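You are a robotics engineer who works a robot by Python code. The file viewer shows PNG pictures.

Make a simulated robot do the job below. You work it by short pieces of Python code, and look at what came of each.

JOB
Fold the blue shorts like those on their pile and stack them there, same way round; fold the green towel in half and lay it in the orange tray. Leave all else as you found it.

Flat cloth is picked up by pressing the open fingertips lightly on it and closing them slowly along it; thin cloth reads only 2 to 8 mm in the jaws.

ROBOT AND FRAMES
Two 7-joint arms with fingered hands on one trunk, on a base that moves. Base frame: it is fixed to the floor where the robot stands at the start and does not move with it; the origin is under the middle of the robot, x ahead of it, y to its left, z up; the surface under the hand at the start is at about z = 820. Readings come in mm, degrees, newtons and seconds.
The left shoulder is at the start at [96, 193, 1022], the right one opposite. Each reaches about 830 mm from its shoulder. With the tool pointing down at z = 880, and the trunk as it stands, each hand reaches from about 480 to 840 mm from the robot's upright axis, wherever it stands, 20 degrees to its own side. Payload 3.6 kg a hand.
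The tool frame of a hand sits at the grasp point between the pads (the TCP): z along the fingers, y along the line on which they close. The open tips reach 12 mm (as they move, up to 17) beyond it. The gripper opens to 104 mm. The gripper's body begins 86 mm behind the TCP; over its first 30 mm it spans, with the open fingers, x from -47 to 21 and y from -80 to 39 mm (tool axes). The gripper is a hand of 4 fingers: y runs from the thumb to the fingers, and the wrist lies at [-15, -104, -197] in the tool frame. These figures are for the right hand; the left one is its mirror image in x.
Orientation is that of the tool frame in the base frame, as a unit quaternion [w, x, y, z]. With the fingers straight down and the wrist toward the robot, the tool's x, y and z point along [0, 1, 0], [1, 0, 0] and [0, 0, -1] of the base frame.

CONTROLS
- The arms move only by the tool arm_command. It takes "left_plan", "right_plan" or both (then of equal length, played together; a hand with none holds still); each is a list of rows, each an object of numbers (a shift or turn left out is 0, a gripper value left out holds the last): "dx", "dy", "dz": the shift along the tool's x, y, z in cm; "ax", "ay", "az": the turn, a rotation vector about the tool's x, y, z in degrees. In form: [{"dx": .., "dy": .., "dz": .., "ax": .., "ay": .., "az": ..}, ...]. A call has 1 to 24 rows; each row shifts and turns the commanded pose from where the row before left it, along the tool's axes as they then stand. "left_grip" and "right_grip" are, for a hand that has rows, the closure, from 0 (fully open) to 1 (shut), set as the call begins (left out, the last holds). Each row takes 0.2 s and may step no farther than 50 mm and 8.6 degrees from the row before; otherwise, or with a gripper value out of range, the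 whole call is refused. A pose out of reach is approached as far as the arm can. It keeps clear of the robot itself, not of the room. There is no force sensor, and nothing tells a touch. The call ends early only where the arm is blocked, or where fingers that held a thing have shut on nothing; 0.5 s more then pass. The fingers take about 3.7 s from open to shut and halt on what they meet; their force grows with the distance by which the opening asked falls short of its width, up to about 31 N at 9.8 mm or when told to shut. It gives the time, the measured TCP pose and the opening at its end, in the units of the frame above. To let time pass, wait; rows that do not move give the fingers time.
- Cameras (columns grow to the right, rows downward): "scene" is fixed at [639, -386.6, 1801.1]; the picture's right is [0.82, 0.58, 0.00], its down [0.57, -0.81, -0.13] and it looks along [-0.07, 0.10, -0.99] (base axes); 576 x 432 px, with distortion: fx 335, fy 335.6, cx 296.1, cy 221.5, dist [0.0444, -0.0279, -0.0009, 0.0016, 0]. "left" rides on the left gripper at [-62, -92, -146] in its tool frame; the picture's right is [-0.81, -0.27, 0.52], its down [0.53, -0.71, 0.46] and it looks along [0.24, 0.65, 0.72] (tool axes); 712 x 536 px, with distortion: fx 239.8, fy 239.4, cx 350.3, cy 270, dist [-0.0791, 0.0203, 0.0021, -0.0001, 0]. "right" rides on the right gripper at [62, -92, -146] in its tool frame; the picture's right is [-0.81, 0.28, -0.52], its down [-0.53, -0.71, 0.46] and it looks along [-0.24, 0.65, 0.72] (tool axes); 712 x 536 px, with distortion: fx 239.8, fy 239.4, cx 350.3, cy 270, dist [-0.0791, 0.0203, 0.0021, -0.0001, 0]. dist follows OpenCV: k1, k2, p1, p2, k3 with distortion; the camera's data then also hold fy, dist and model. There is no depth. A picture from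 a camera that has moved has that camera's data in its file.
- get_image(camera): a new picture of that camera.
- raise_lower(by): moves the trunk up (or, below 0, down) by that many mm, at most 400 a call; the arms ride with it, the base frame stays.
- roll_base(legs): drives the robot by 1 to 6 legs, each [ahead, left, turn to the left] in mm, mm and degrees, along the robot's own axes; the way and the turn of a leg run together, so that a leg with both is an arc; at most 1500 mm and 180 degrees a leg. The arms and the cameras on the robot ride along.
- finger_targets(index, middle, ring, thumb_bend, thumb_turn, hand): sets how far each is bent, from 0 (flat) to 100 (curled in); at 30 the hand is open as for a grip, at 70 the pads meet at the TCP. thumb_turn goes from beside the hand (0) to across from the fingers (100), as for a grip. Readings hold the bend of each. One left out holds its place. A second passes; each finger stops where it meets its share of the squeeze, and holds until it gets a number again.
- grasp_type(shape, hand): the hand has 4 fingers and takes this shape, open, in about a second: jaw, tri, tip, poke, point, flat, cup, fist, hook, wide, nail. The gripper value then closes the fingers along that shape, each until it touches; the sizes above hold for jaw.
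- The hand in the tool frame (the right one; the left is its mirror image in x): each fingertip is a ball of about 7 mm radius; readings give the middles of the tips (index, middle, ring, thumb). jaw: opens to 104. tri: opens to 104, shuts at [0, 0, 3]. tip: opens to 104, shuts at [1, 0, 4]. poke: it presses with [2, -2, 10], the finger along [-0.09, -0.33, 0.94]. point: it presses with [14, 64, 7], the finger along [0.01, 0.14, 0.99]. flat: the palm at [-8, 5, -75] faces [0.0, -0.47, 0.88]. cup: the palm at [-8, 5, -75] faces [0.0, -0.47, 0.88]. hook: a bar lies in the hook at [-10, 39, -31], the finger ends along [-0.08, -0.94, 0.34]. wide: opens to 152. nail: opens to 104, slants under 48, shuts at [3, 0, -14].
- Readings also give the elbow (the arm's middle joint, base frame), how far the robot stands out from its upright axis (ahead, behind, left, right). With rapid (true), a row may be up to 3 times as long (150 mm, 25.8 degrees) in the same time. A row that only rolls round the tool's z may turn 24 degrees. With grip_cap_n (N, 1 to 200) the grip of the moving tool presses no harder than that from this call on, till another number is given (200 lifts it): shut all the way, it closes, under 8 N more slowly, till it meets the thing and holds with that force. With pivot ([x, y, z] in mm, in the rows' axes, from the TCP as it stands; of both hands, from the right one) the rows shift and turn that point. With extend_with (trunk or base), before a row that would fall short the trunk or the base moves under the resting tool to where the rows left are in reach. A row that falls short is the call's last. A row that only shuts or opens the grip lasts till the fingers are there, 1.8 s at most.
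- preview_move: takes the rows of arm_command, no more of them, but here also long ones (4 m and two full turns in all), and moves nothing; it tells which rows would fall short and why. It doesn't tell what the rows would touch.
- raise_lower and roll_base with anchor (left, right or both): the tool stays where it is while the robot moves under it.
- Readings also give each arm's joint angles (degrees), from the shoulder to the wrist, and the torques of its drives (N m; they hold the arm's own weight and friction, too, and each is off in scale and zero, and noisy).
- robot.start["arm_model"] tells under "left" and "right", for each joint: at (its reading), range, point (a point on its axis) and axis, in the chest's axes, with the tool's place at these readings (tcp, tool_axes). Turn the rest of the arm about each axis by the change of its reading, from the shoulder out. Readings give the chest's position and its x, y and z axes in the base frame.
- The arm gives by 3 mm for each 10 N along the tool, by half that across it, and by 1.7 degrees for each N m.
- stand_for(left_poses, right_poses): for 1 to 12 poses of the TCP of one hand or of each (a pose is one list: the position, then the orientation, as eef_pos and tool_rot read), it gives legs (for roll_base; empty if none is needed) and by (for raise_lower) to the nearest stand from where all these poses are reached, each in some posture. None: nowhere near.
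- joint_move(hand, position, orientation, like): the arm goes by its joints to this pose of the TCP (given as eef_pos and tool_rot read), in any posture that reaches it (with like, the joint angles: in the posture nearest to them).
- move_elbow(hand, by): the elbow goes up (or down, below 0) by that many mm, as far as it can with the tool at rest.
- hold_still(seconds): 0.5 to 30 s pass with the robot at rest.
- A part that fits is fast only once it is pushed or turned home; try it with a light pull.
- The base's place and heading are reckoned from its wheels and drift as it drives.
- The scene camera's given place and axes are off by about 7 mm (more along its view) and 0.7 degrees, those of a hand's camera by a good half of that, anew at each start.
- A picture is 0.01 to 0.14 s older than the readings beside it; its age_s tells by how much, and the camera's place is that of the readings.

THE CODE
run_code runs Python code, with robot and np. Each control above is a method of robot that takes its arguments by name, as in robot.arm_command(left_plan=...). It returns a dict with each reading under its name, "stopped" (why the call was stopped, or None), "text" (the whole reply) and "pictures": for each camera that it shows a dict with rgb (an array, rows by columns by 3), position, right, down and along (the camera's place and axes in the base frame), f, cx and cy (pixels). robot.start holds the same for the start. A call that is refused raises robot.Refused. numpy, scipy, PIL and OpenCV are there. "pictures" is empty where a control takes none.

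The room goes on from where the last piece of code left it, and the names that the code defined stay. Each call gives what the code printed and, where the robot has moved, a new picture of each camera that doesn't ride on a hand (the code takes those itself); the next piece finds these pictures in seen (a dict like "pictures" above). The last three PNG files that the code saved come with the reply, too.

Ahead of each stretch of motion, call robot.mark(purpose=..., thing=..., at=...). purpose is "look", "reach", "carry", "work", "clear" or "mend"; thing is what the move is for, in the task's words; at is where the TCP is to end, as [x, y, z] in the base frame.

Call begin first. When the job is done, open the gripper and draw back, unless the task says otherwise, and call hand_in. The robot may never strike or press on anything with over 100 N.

Request:
begin()

```text
The code runs in /workdir/runs/start0.
t: 0.0
left_eef_pos: [581.3, -24.9, 953.6]
left_tool_rot: [-0.001, 0.707, 0.707, -0.001]
left_gripper_width: 103.8
left_shape: jaw
left_bend: [30.0, 30.0, 30.0, 30.0, 97.0]
left_fingertips: [[-6.6, 58.3, 3.1], [11.1, 58.7, 4.6], [27.4, 60.5, 0.6], [0.0, -58.6, 1.8]]
left_joint angles: [132.3, 16.4, -73.1, 94.5, 60.3, -98.4, 71.4]
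left_joint torques: [16.29, 0.49, 6.09, 0.74, -0.6, 0.25, 0.08]
left_elbow: [401.0, 254.0, 1059.0]
right_eef_pos: [365.7, -383.0, 1029.2]
right_tool_rot: [0.0, 0.707, 0.707, 0.0]
right_gripper_width: 103.8
right_shape: jaw
right_bend: [30.0, 30.0, 30.0, 30.0, 97.0]
right_fingertips: [[6.2, 58.1, 3.5], [-10.6, 58.8, 4.3], [-28.4, 58.9, 0.4], [0.3, -59.0, 2.0]]
right_joint angles: [81.3, 131.0, -23.2, 124.0, 120.9, -59.4, 14.0]
right_joint torques: [0.88, 5.62, 4.16, -3.9, -0.07, 0.47, 0.03]
right_elbow: [-22.0, -436.0, 1180.0]
trunk travel left (down, up): [-249.0, 287.0]
robot x, y, heading: [-2.2, -1.9, 0.0]
stands out: [660.0, 290.0, 320.0, 510.0]
chest position: [80.2, -0.0, 1033.5]
chest axes: [[0.8007, 0.0, -0.5991], [0.0, 1.0, 0.0], [0.5991, 0.0, 0.8007]]
at 0 s; pictures: scene
```

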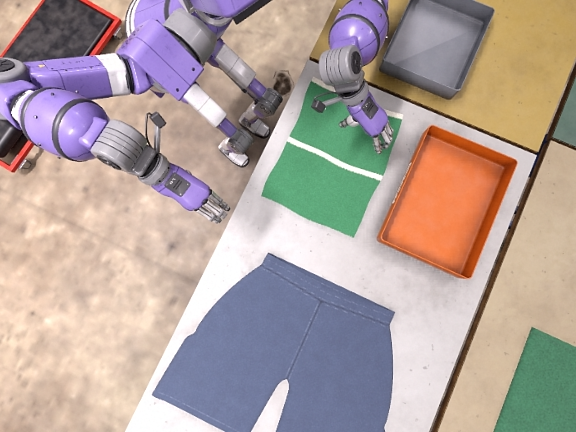

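```python
from PIL import Image
import cv2, json
print(robot.start.keys())
print(robot.start['arm_model'])
def save(p,name,s=2):
    im=Image.fromarray(p['rgb']); im=im.resize((int(im.width*s),int(im.height*s)),Image.LANCZOS); im.save(name)
P={}
for c in ['scene','left','right']:
    r=robot.get_image(camera=c)
    p=r['pictures'][c]; P[c]=p
    print(c,{k:v for k,v in p.items() if k!='rgb'})
    save(p,c+'.png',2 if c!='scene' else 2.5)
```

```text
dict_keys(['stopped', 'text', 't', 'left_eef_pos', 'left_tool_rot', 'left_gripper_width', 'left_shape', 'left_bend', 'left_fingertips', 'left_joint angles', 'left_joint torques', 'left_elbow', 'right_eef_pos', 'right_tool_rot', 'right_gripper_width', 'right_shape', 'right_bend', 'right_fingertips', 'right_joint angles', 'right_joint torques', 'right_elbow', 'trunk travel left (down, up)', 'robot x, y, heading', 'stands out', 'chest position', 'chest axes', 'pictures', 'arm_model'])
{'left': {'at': [132.3, 16.4, -73.13, 94.55, 60.27, -98.41, 71.41], 'range': [[-66.0, 170.0], [-23.0, 147.0], [-147.0, 147.0], [2.0, 144.0], [-164.0, 164.0], [-115.0, 115.0], [-172.0, 172.0]], 'point': [[20.0, 124.6, 0.0], [20.0, 192.6, 0.0], [86.4, 219.0, 60.4], [241.5, 253.9, 213.0], [257.4, 173.6, 264.4], [247.2, -10.0, 331.7], [300.0, -10.0, 316.4]], 'axis': [[0.0, -1.0, 0.0], [-0.673, 0.0, 0.7396], [-0.7095, -0.2823, -0.6457], [0.7046, -0.2784, -0.6527], [0.0518, 0.9376, -0.344], [-0.2651, -0.3192, -0.9099], [-0.96, -0.0004, 0.2799]], 'slides': [False, False, False, False, False, False, False], 'tcp': [448.9, -25.0, 236.2], 'tool_axes': [[-0.0004, 1.0, -0.0002], [0.8013, 0.0005, 0.5983], [0.5983, 0.0001, -0.8013]]}, 'right': {'at': [81.34, 131.02, -23.2, 124.03, 120.86, -59.41, 13.95], 'range': [[-66.0, 170.0], [-23.0, 147.0], [-147.0, 147.0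], [2.0, 144.0], [-164.0, 164.0], [-115.0, 115.0], [-172.0, 172.0]], 'point': [[20.0, -124.6, 0.0], [20.0, -192.6, 0.0], [-40.7, -263.2, 9.2], [-169.8, -435.6, 56.0], [-112.0, -438.8, 133.4], [29.3, -398.1, 262.8], [82.1, -398.1, 247.5]], 'axis': [[0.0, -1.0, 0.0], [-0.1506, 0.0, -0.9886], [-0.6488, -0.7545, 0.0988], [-0.6263, 0.6032, 0.4939], [0.7213, 0.2079, 0.6607], [0.0673, -0.9704, 0.2319], [0.9605, 0.0001, -0.2784]], 'slides': [False, False, False, False, False, False, False], 'tcp': [231.1, -383.1, 167.5], 'tool_axes': [[-0.0002, 1.0, -0.0004], [0.8004, 0.0004, 0.5995], [0.5995, -0.0002, -0.8004]]}}
scene {'position': array([ 639. , -386.6, 1801.1]), 'right': array([0.8165, 0.5774, 0.    ]), 'down': array([ 0.5727, -0.8099, -0.1269]), 'along': array([-0.0733,  0.1036, -0.9919]), 'f': 335.0, 'cx': 296.1, 'cy': 221.5, 'fy': 335.6, 'dist': array([ 0.0444, -0.0279, -0.0009,  0.0016,  0.    ]), 'model': 'radial', 'age_s': 0.021}
left {'position': array([ 488.8,  -87.3, 1100.2]), 'right': array([-0.2763, -0.8107, -0.5163]), 'down': array([-0.7144,  0.5326, -0.4539]), 'along': array([ 0.6429,  0.2434, -0.7262]), 'f': 239.8, 'cx': 350.3, 'cy': 270.0, 'fy': 239.4, 'dist': array([-0.0791,  0.0203,  0.0021, -0.0001,  0.    ]), 'model': 'radial', 'age_s': 0.03}
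right {'position': array([ 272.9, -320.9, 1174.8]), 'right': array([ 0.2756, -0.8099,  0.5179]), 'down': array([-0.7134, -0.5334, -0.4546]), 'along': array([ 0.6444, -0.2441, -0.7247]), 'f': 239.8, 'cx': 350.3, 'cy': 270.0, 'fy': 239.4, 'dist': array([-0.0791,  0.0203,  0.0021, -0.0001,  0.    ]), 'model': 'radial', 'age_s': 0.027}
at 0 s; pictures: scene.png, left.png, right.png
```

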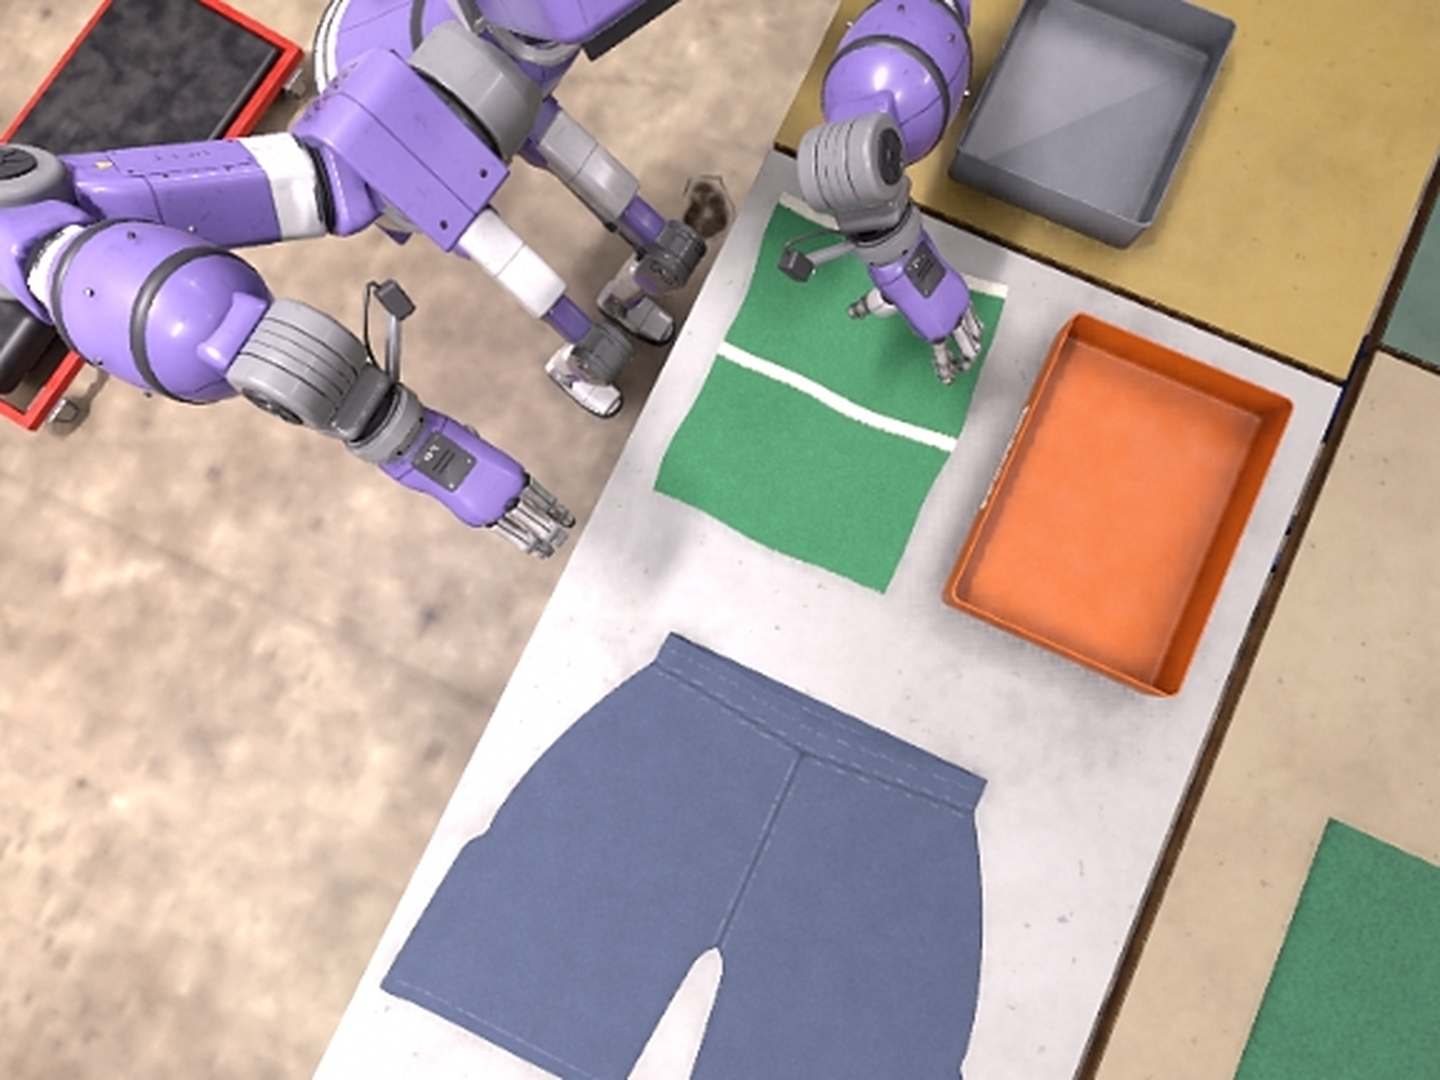

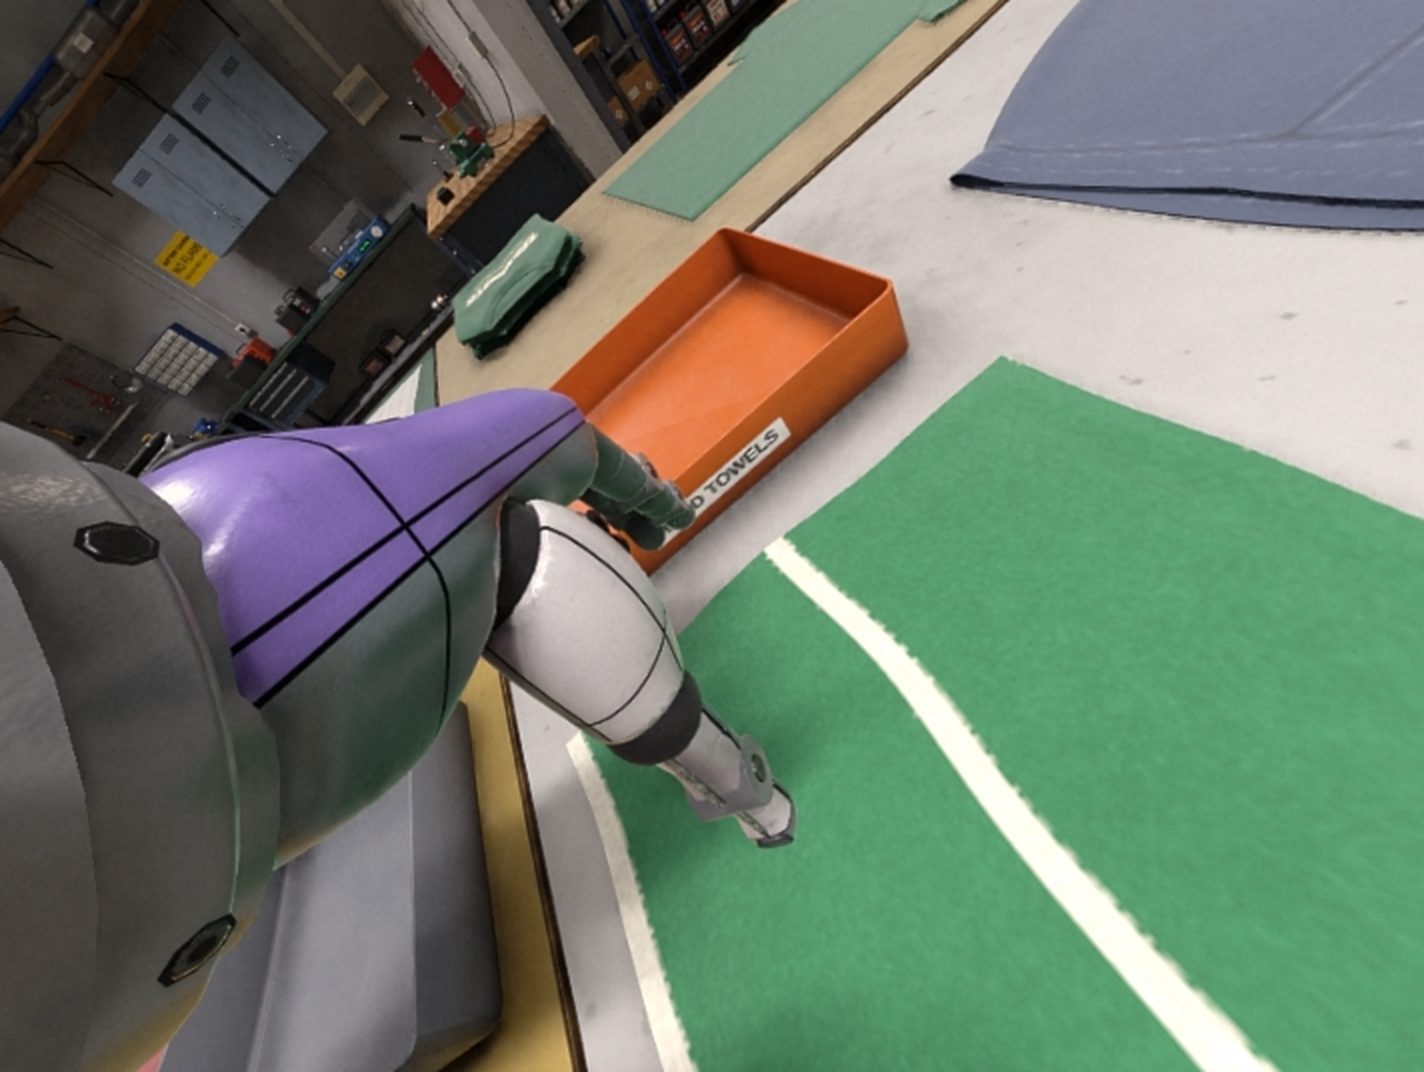

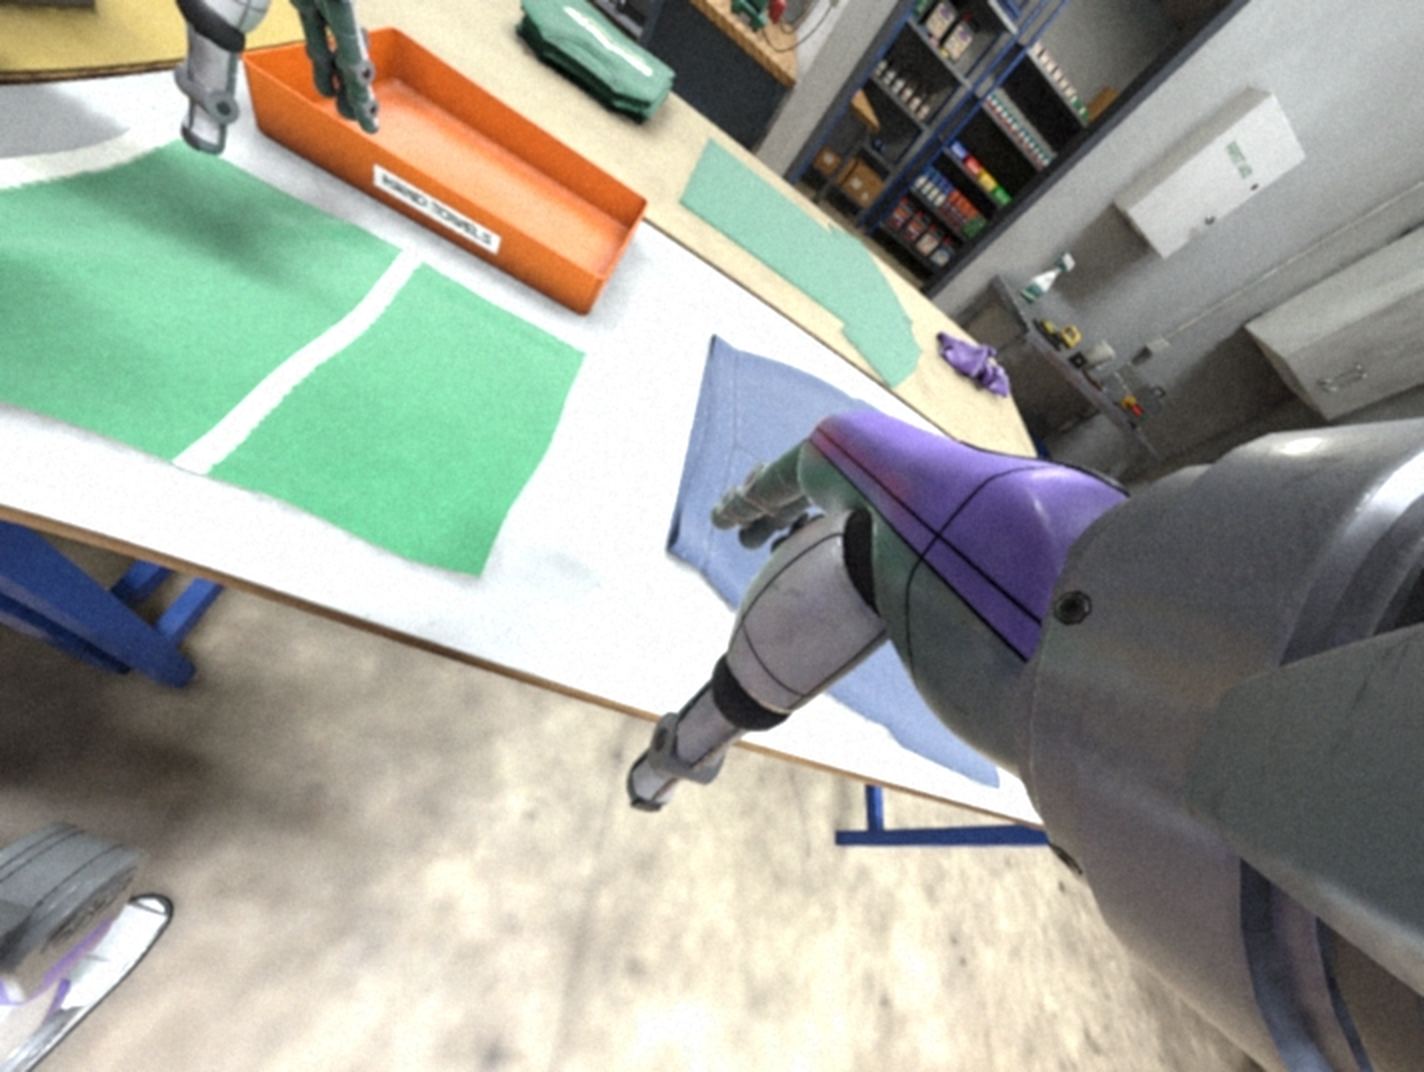

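```python
from scipy.spatial.transform import Rotation as Rot
def proj(p,X):
    X=np.asarray(X,float); d=X-p['position']
    x=d@p['right']; y=d@p['down']; z=d@p['along']
    z=np.where(z<1e-3,np.nan,z)
    a=x/z;b=y/z; k1,k2,p1,p2,k3=p['dist']; r2=a*a+b*b
    f=1+k1*r2+k2*r2**2+k3*r2**3
    u=a*f+2*p1*a*b+p2*(r2+2*a*a); v=b*f+p1*(r2+2*b*b)+2*p2*a*b
    lim=1.6 if p['f']>300 else 6
    u=np.where(r2>lim,np.nan,u)
    return np.stack([u*p['f']+p['cx'],v*p['fy']+p['cy']],-1)
def ray(p,uv):
    K=np.array([[p['f'],0,p['cx']],[0,p['fy'],p['cy']],[0,0,1]])
    n=cv2.undistortPointsIter(np.array(uv,float).reshape(-1,1,2),K,np.array(p['dist'],float),None,None,(3,100,1e-9)).reshape(-1,2)
    return n[:,:1]*p['right']+n[:,1:]*p['down']+p['along']
def bp(p,uv,z=820):
    r=ray(p,uv); t=(z-p['position'][2])/r[:,2]
    return p['position']+r*t[:,None]
def tri(obs):
    A=np.zeros((3,3));b=np.zeros(3)
    for p,uv in obs:
        r=ray(p,uv)[0]; r/=np.linalg.norm(r); M=np.eye(3)-np.outer(r,r); A+=M;b+=M@p['position']
    X=np.linalg.solve(A,b)
    return X,[np.round(proj(p,X)-np.array(uv),1) for p,uv in obs]
def ortho(p,x0,x1,y0,y1,z=820,s=1.0,name=None,grid=50):
    # picture: up = +x, left = +y
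    xs=np.arange(x1,x0,-1/s); ys=np.arange(y1,y0,-1/s)
    Y,X=np.meshgrid(ys,xs); uv=proj(p,np.stack([X,Y,np.full_like(X,z)],-1))
    uv=np.nan_to_num(uv,nan=-100).astype(np.float32)
    im=cv2.remap(p['rgb'],uv[...,0],uv[...,1],cv2.INTER_CUBIC)
    im=np.ascontiguousarray(im)
    if grid:
        ov=im.copy()
        for x in range(int(np.ceil(x0/grid)*grid),int(x1)+1,grid):
            r=int(round((x1-x)*s)); cv2.line(ov,(0,r),(im.shape[1],r),(255,255,0),1)
        for y in range(int(np.ceil(y0/grid)*grid),int(y1)+1,grid):
            c=int(round((y1-y)*s)); cv2.line(ov,(c,0),(c,im.shape[0]),(255,255,0),1)
        im=cv2.addWeighted(im,0.72,ov,0.28,0)
        g2=grid*2 if s*grid<55 else grid
        for x in range(int(np.ceil(x0/g2)*g2),int(x1)+1,g2):
            r=int(round((x1-x)*s)); cv2.putText(im,str(x),(2,r-2),0,0.45,(255,0,0),1)
        for y in range(int(np.ceil(y0/g2)*g2),int(y1)+1,g2):
            c=int(round((y1-y)*s)); cv2.putText(im,str(y),(c+2,12),0,0.45,(255,0,0),1)
    if name: Image.fromarray(im).save(name)
    return im
ortho(P['scene'],250,1350,-1300,400,name='o_scene.png',s=0.9)
ortho(P['left'],250,1750,-1800,400,name='o_left.png',s=0.7)
ortho(P['right'],250,1750,-1800,400,name='o_right.png',s=0.7);
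```

```text
at 0 s; pictures: o_scene.png, o_left.png, o_right.png
```

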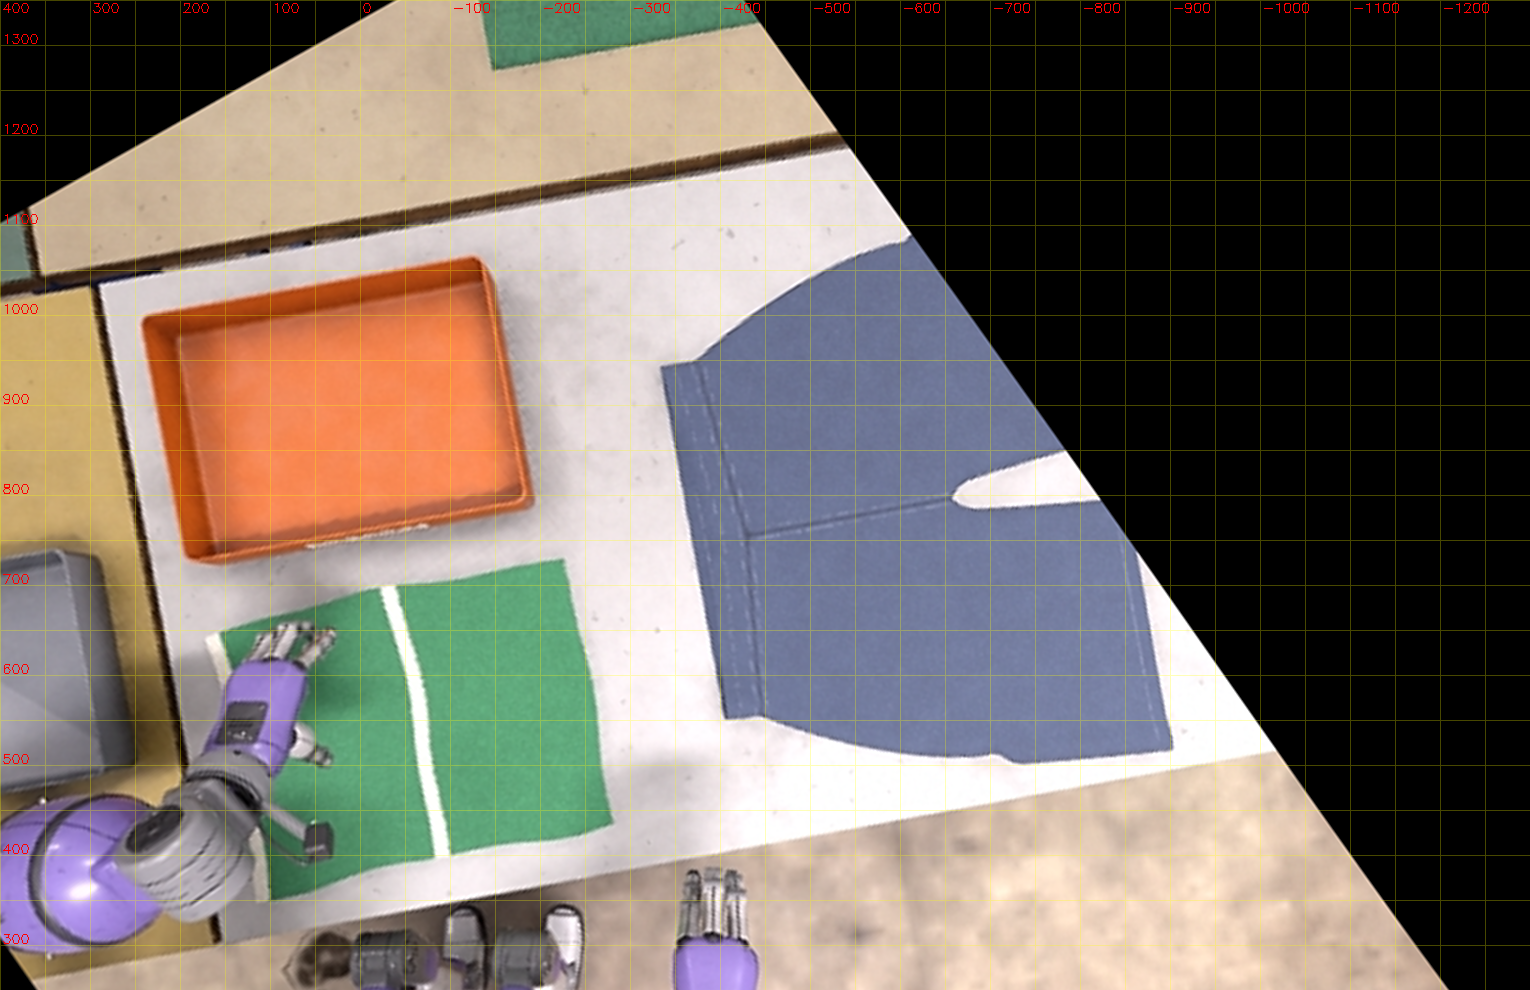

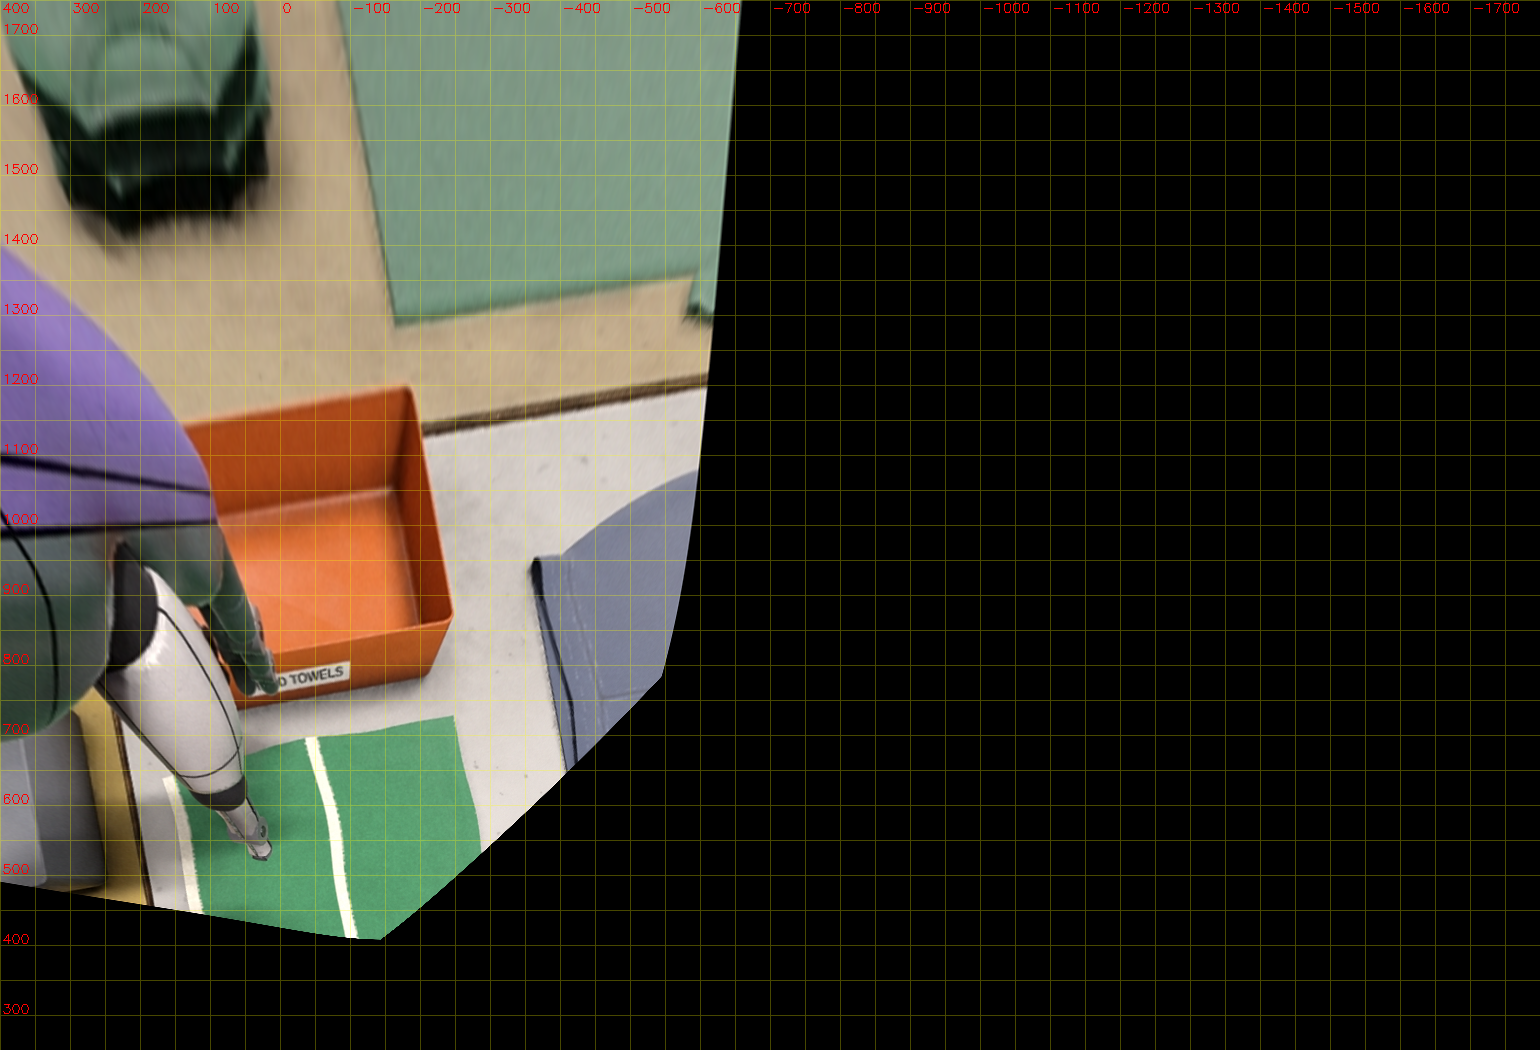

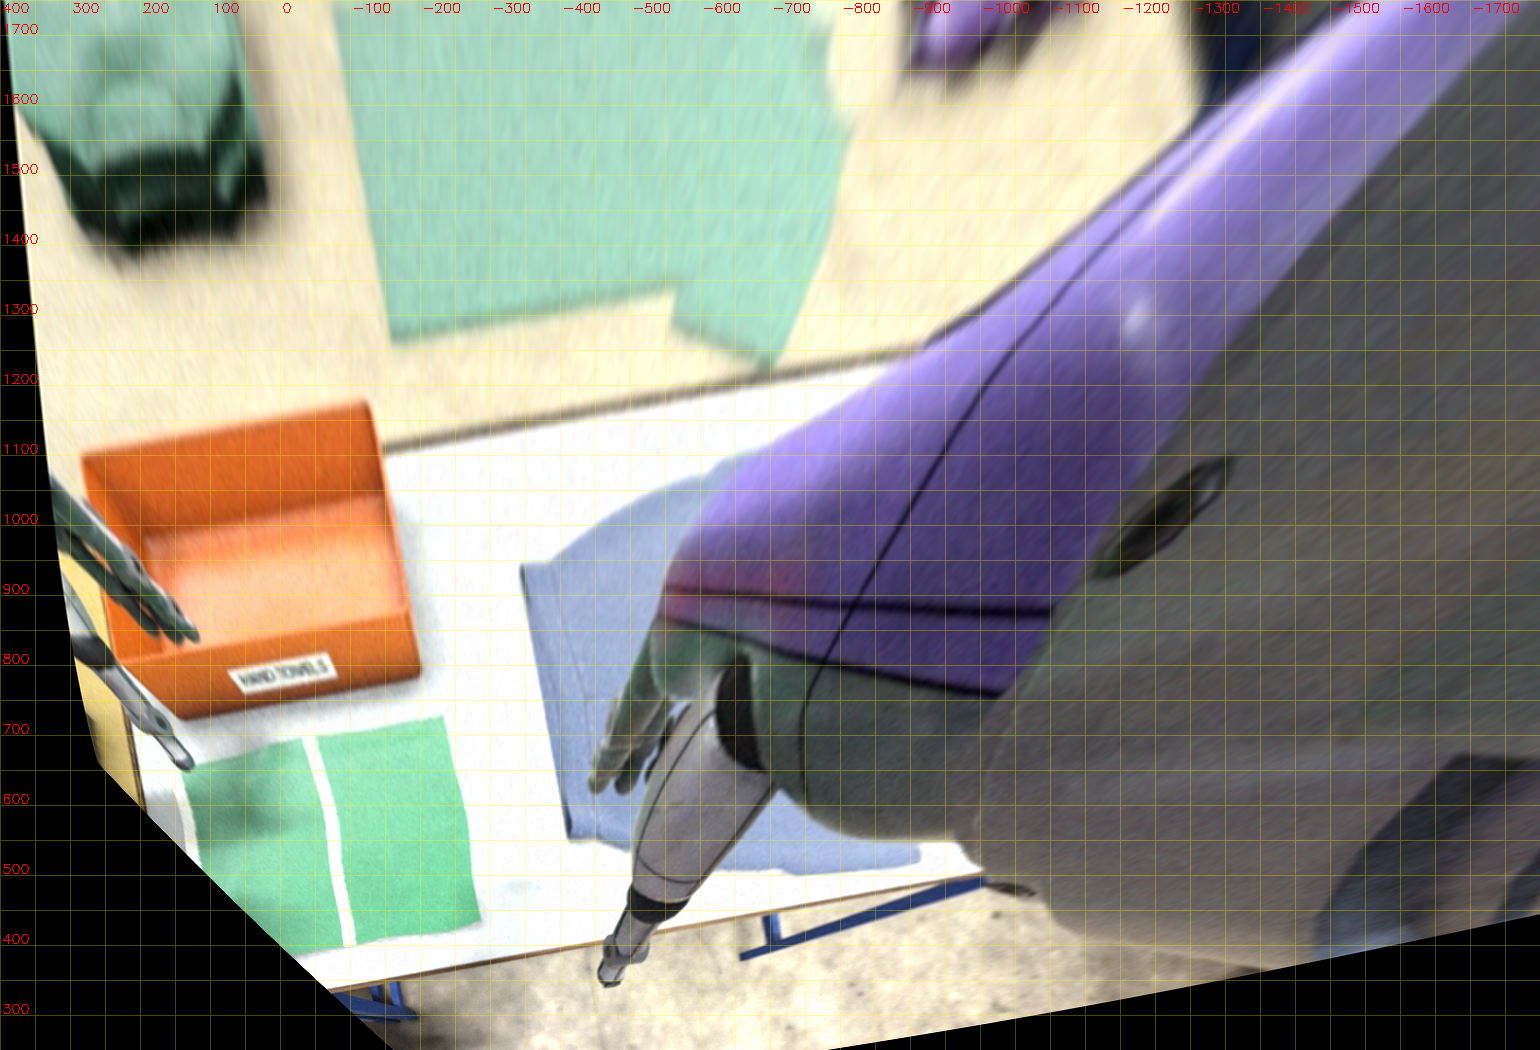

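```python
S=P['scene']
e=bp(S,np.array([[775,150],[315,1078]])/2.5); print(e)
d=e[1]-e[0]; TH=np.degrees(np.arctan2(d[0],-d[1])); print('heading',TH)
c,s=np.cos(np.radians(TH)),np.sin(np.radians(TH))
RT=np.array([[c,-s,0],[s,c,0],[0,0,1]])
def T2B(p): return np.asarray(p,float)@RT.T
def B2T(p): return np.asarray(p,float)@RT
print('edge',B2T(e))
print('foot R',B2T(bp(P['right'],np.array([[838,838],[1040,835],[875,830]])/2,z=30)))
print('foot L',B2T(bp(P['right'],np.array([[185,680],[110,660],[215,590]])/2,z=30)))
print('cart',B2T(bp(S,np.array([[300,55],[35,428]])/2.5,z=400)), B2T(bp(S,np.array([[300,90],[65,410]])/2.5,z=40)))
print('robot feet',B2T(bp(S,np.array([[612,410],[665,335]])/2.5,z=20)))
pts={'wn':[671,633],'wf':[987,780],'crotch':[714,948],'hn_out':[381,988],'wb_mid':[803,755]}
for k,v in pts.items(): print(k,B2T(bp(S,np.array([v])/2.5,z=824)).round())
def Rdown(yaw=0,pitch=0,roll=0):
    R0=np.array([[0,1,0],[1,0,0],[0,0,-1]],float).T
    # yaw about vertical (table frame), pitch>0: fingers lean away from robot
    return RT@Rot.from_euler('y',-pitch,degrees=True).as_matrix()@Rot.from_euler('x',roll,degrees=True).as_matrix()@Rot.from_euler('z',yaw,degrees=True).as_matrix()@R0
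def quat(R):
    q=Rot.from_matrix(R).as_quat(); return [q[3],q[0],q[1],q[2]]
def pose(p,R): return [float(x) for x in list(T2B(p))+quat(R)]
for nm,L,Rr in [('far',[pose([850,-520,830],Rdown())],[pose([970,-950,830],Rdown())]),
             ('near',[pose([490,-520,830],Rdown())],[pose([370,-950,830],Rdown())]),
             ('both',[pose([850,-520,830],Rdown()),pose([490,-520,830],Rdown())],[pose([970,-950,830],Rdown()),pose([370,-950,830],Rdown())])]:
    r=robot.stand_for(left_poses=L,right_poses=Rr); print(nm,r['text'])
```

```text
[[  309.43789495   153.71006987   820.        ]
 [  520.06267609 -1015.04301801   820.        ]]
heading 10.215807621142748
edge [[  331.7937318     96.39250982   820.        ]
 [  331.7937318  -1091.18762595   820.        ]]
foot R [[  367.32987434 -1505.55712302    30.        ]
 [  516.79019723 -2623.52312792    30.        ]
 [  409.05763173 -1660.94651411    30.        ]]
foot L [[364.41146602  26.05913651  30.        ]
 [366.97016096 132.04014909  30.        ]
 [525.58487091  79.68062361  30.        ]]
cart [[-613.43577334  148.54358999  400.        ]
 [-689.42876533 -644.4891888   400.        ]] [[-874.56106428  239.10187989   40.        ]
 [-973.11346736 -622.07262249   40.        ]]
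robot feet [[  75.51829657 -119.63127963   20.        ]
 [ 106.91128657   82.79757958   20.        ]]
wn [[ 474. -499.  824.]]
wf [[ 869. -496.  824.]]
crotch [[ 666. -789.  824.]]
hn_out [[ 354. -979.  824.]]
wb_mid [[ 670. -559.  824.]]
far legs: [[375.0, -600.0, 0.0], [0.0, 0.0, 15.0]]
by: 0.0
near legs: [[150.0, -300.0, 0.0]]
by: 0.0
both legs: [[375.0, -525.0, 0.0], [0.0, 0.0, 30.0]]
by: 200.0
at 0 s; pictures: scene
```

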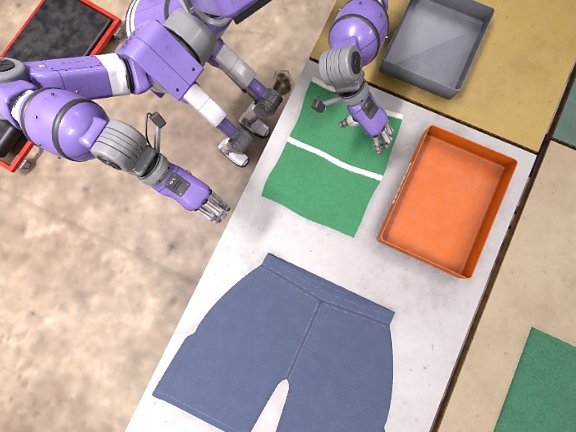

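```python
P0=dict(P)
last=robot.start
def show(r):
    global last
    last=r
    print('t',r['t'],'stopped',r['stopped'])
    for h in ['left','right']:
        print(h,B2T(r[h+'_eef_pos']).round(1),r[h+'_tool_rot'],'w',r[h+'_gripper_width'],'j',r[h+'_joint angles'],'tq',r[h+'_joint torques'],'elb',B2T(r[h+'_elbow']).round())
    b=r['robot x, y, heading']; print('base',B2T([b[0],b[1],0]).round(1)[:2],round(b[2]-TH,2),'chest',B2T(r['chest position']).round(),r['trunk travel left (down, up)'],r['stands out'])
def leg_to(u,v,hd=0):
    b=last['robot x, y, heading']; tgt=T2B([u,v,0])[:2]; d=tgt-np.array(b[:2]); dth=TH+hd-b[2]
    a=np.radians(b[2]+dth/2); k=1 if abs(dth)<1e-3 else np.radians(dth/2)/np.sin(np.radians(dth/2))
    return [float(k*(d[0]*np.cos(a)+d[1]*np.sin(a))),float(k*(-d[0]*np.sin(a)+d[1]*np.cos(a))),float(dth)]
def pic(c):
    p=robot.get_image(camera=c)['pictures'][c]; return p
def tp(p):
    q=dict(p)
    for k in ['position','right','down','along']: q[k]=B2T(p[k])
    return q
lg=leg_to(100,-760); print(lg)
robot.mark(purpose='reach',thing='blue shorts',at=[float(x) for x in T2B([683,-783,954])])
r=robot.roll_base(legs=[lg]); show(r)
P1={c:tp(pic(c)) for c in ['scene','left','right']}
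save(P1['left'],'left.png');save(P1['right'],'right.png')
```

```text
[169.85229203098405, -747.3717128218107, 10.215807621142748]
t 7.3 stopped None
left [ 683.4 -779.2  953.6] [-0.001, 0.638, 0.77, -0.001] w 103.8 j [132.3, 16.4, -73.1, 94.5, 60.3, -98.4, 71.4] tq [15.99, 1.09, 6.11, 0.49, -0.6, 0.22, 0.06] elb [ 501. -502. 1059.]
right [  471.1 -1139.2  1029.1] [0.0, 0.638, 0.77, 0.0] w 103.8 j [81.3, 131.0, -23.2, 124.0, 120.9, -59.4, 14.0] tq [0.77, 5.75, 4.18, -3.93, -0.05, 0.46, 0.03] elb [   83. -1195.  1180.]
base [ 104.4 -759.8] 0.28 chest [ 182. -759. 1034.] [-249.0, 287.0] [660.0, 290.0, 320.0, 510.0]
at 7 s; pictures: scene, left.png, right.png
```

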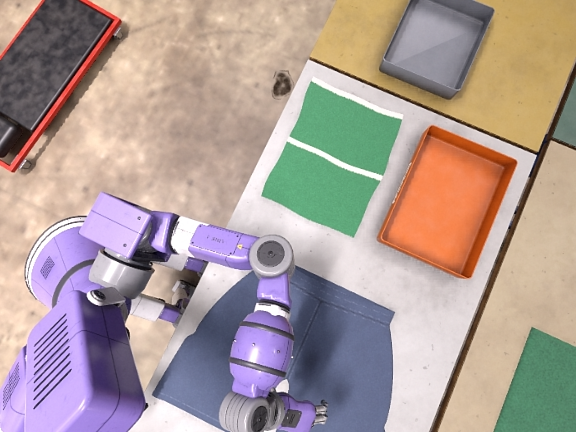

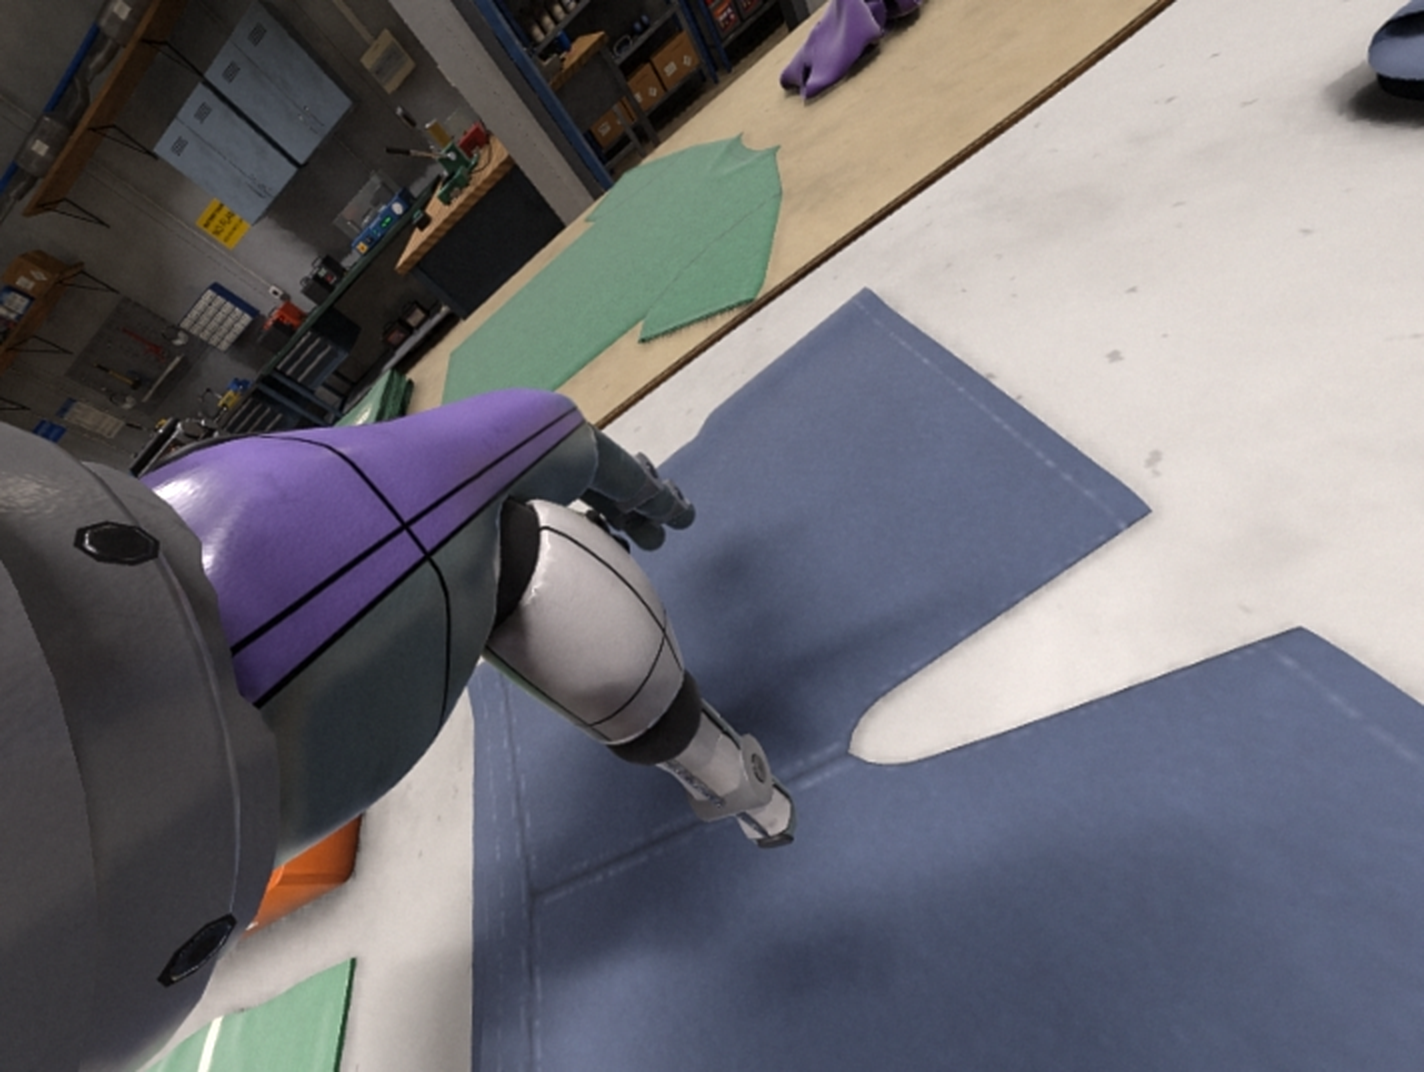

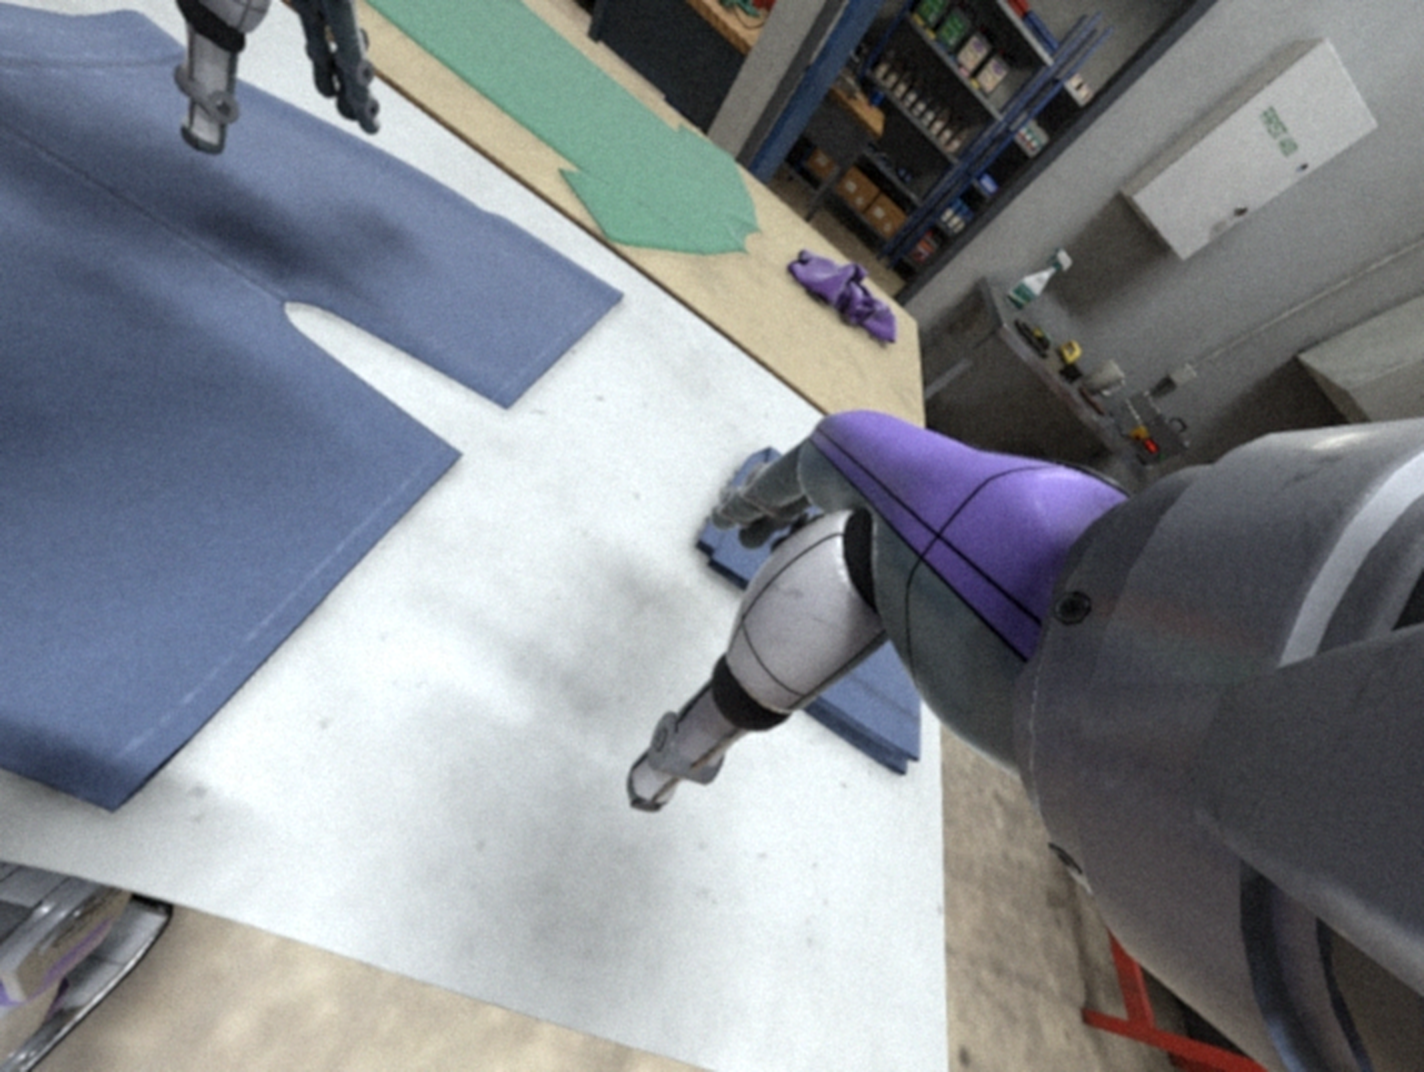

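```python
ortho(P1['right'],280,1150,-1800,-400,name='o_right.png',s=1.0)
ortho(P1['left'],280,1150,-1800,-400,name='o_left.png',s=1.0)
ortho(P1['scene'],280,1150,-1100,300,name='o_scene.png',s=1.0);
```

```text
at 7 s; pictures: o_right.png, o_left.png, o_scene.png
```

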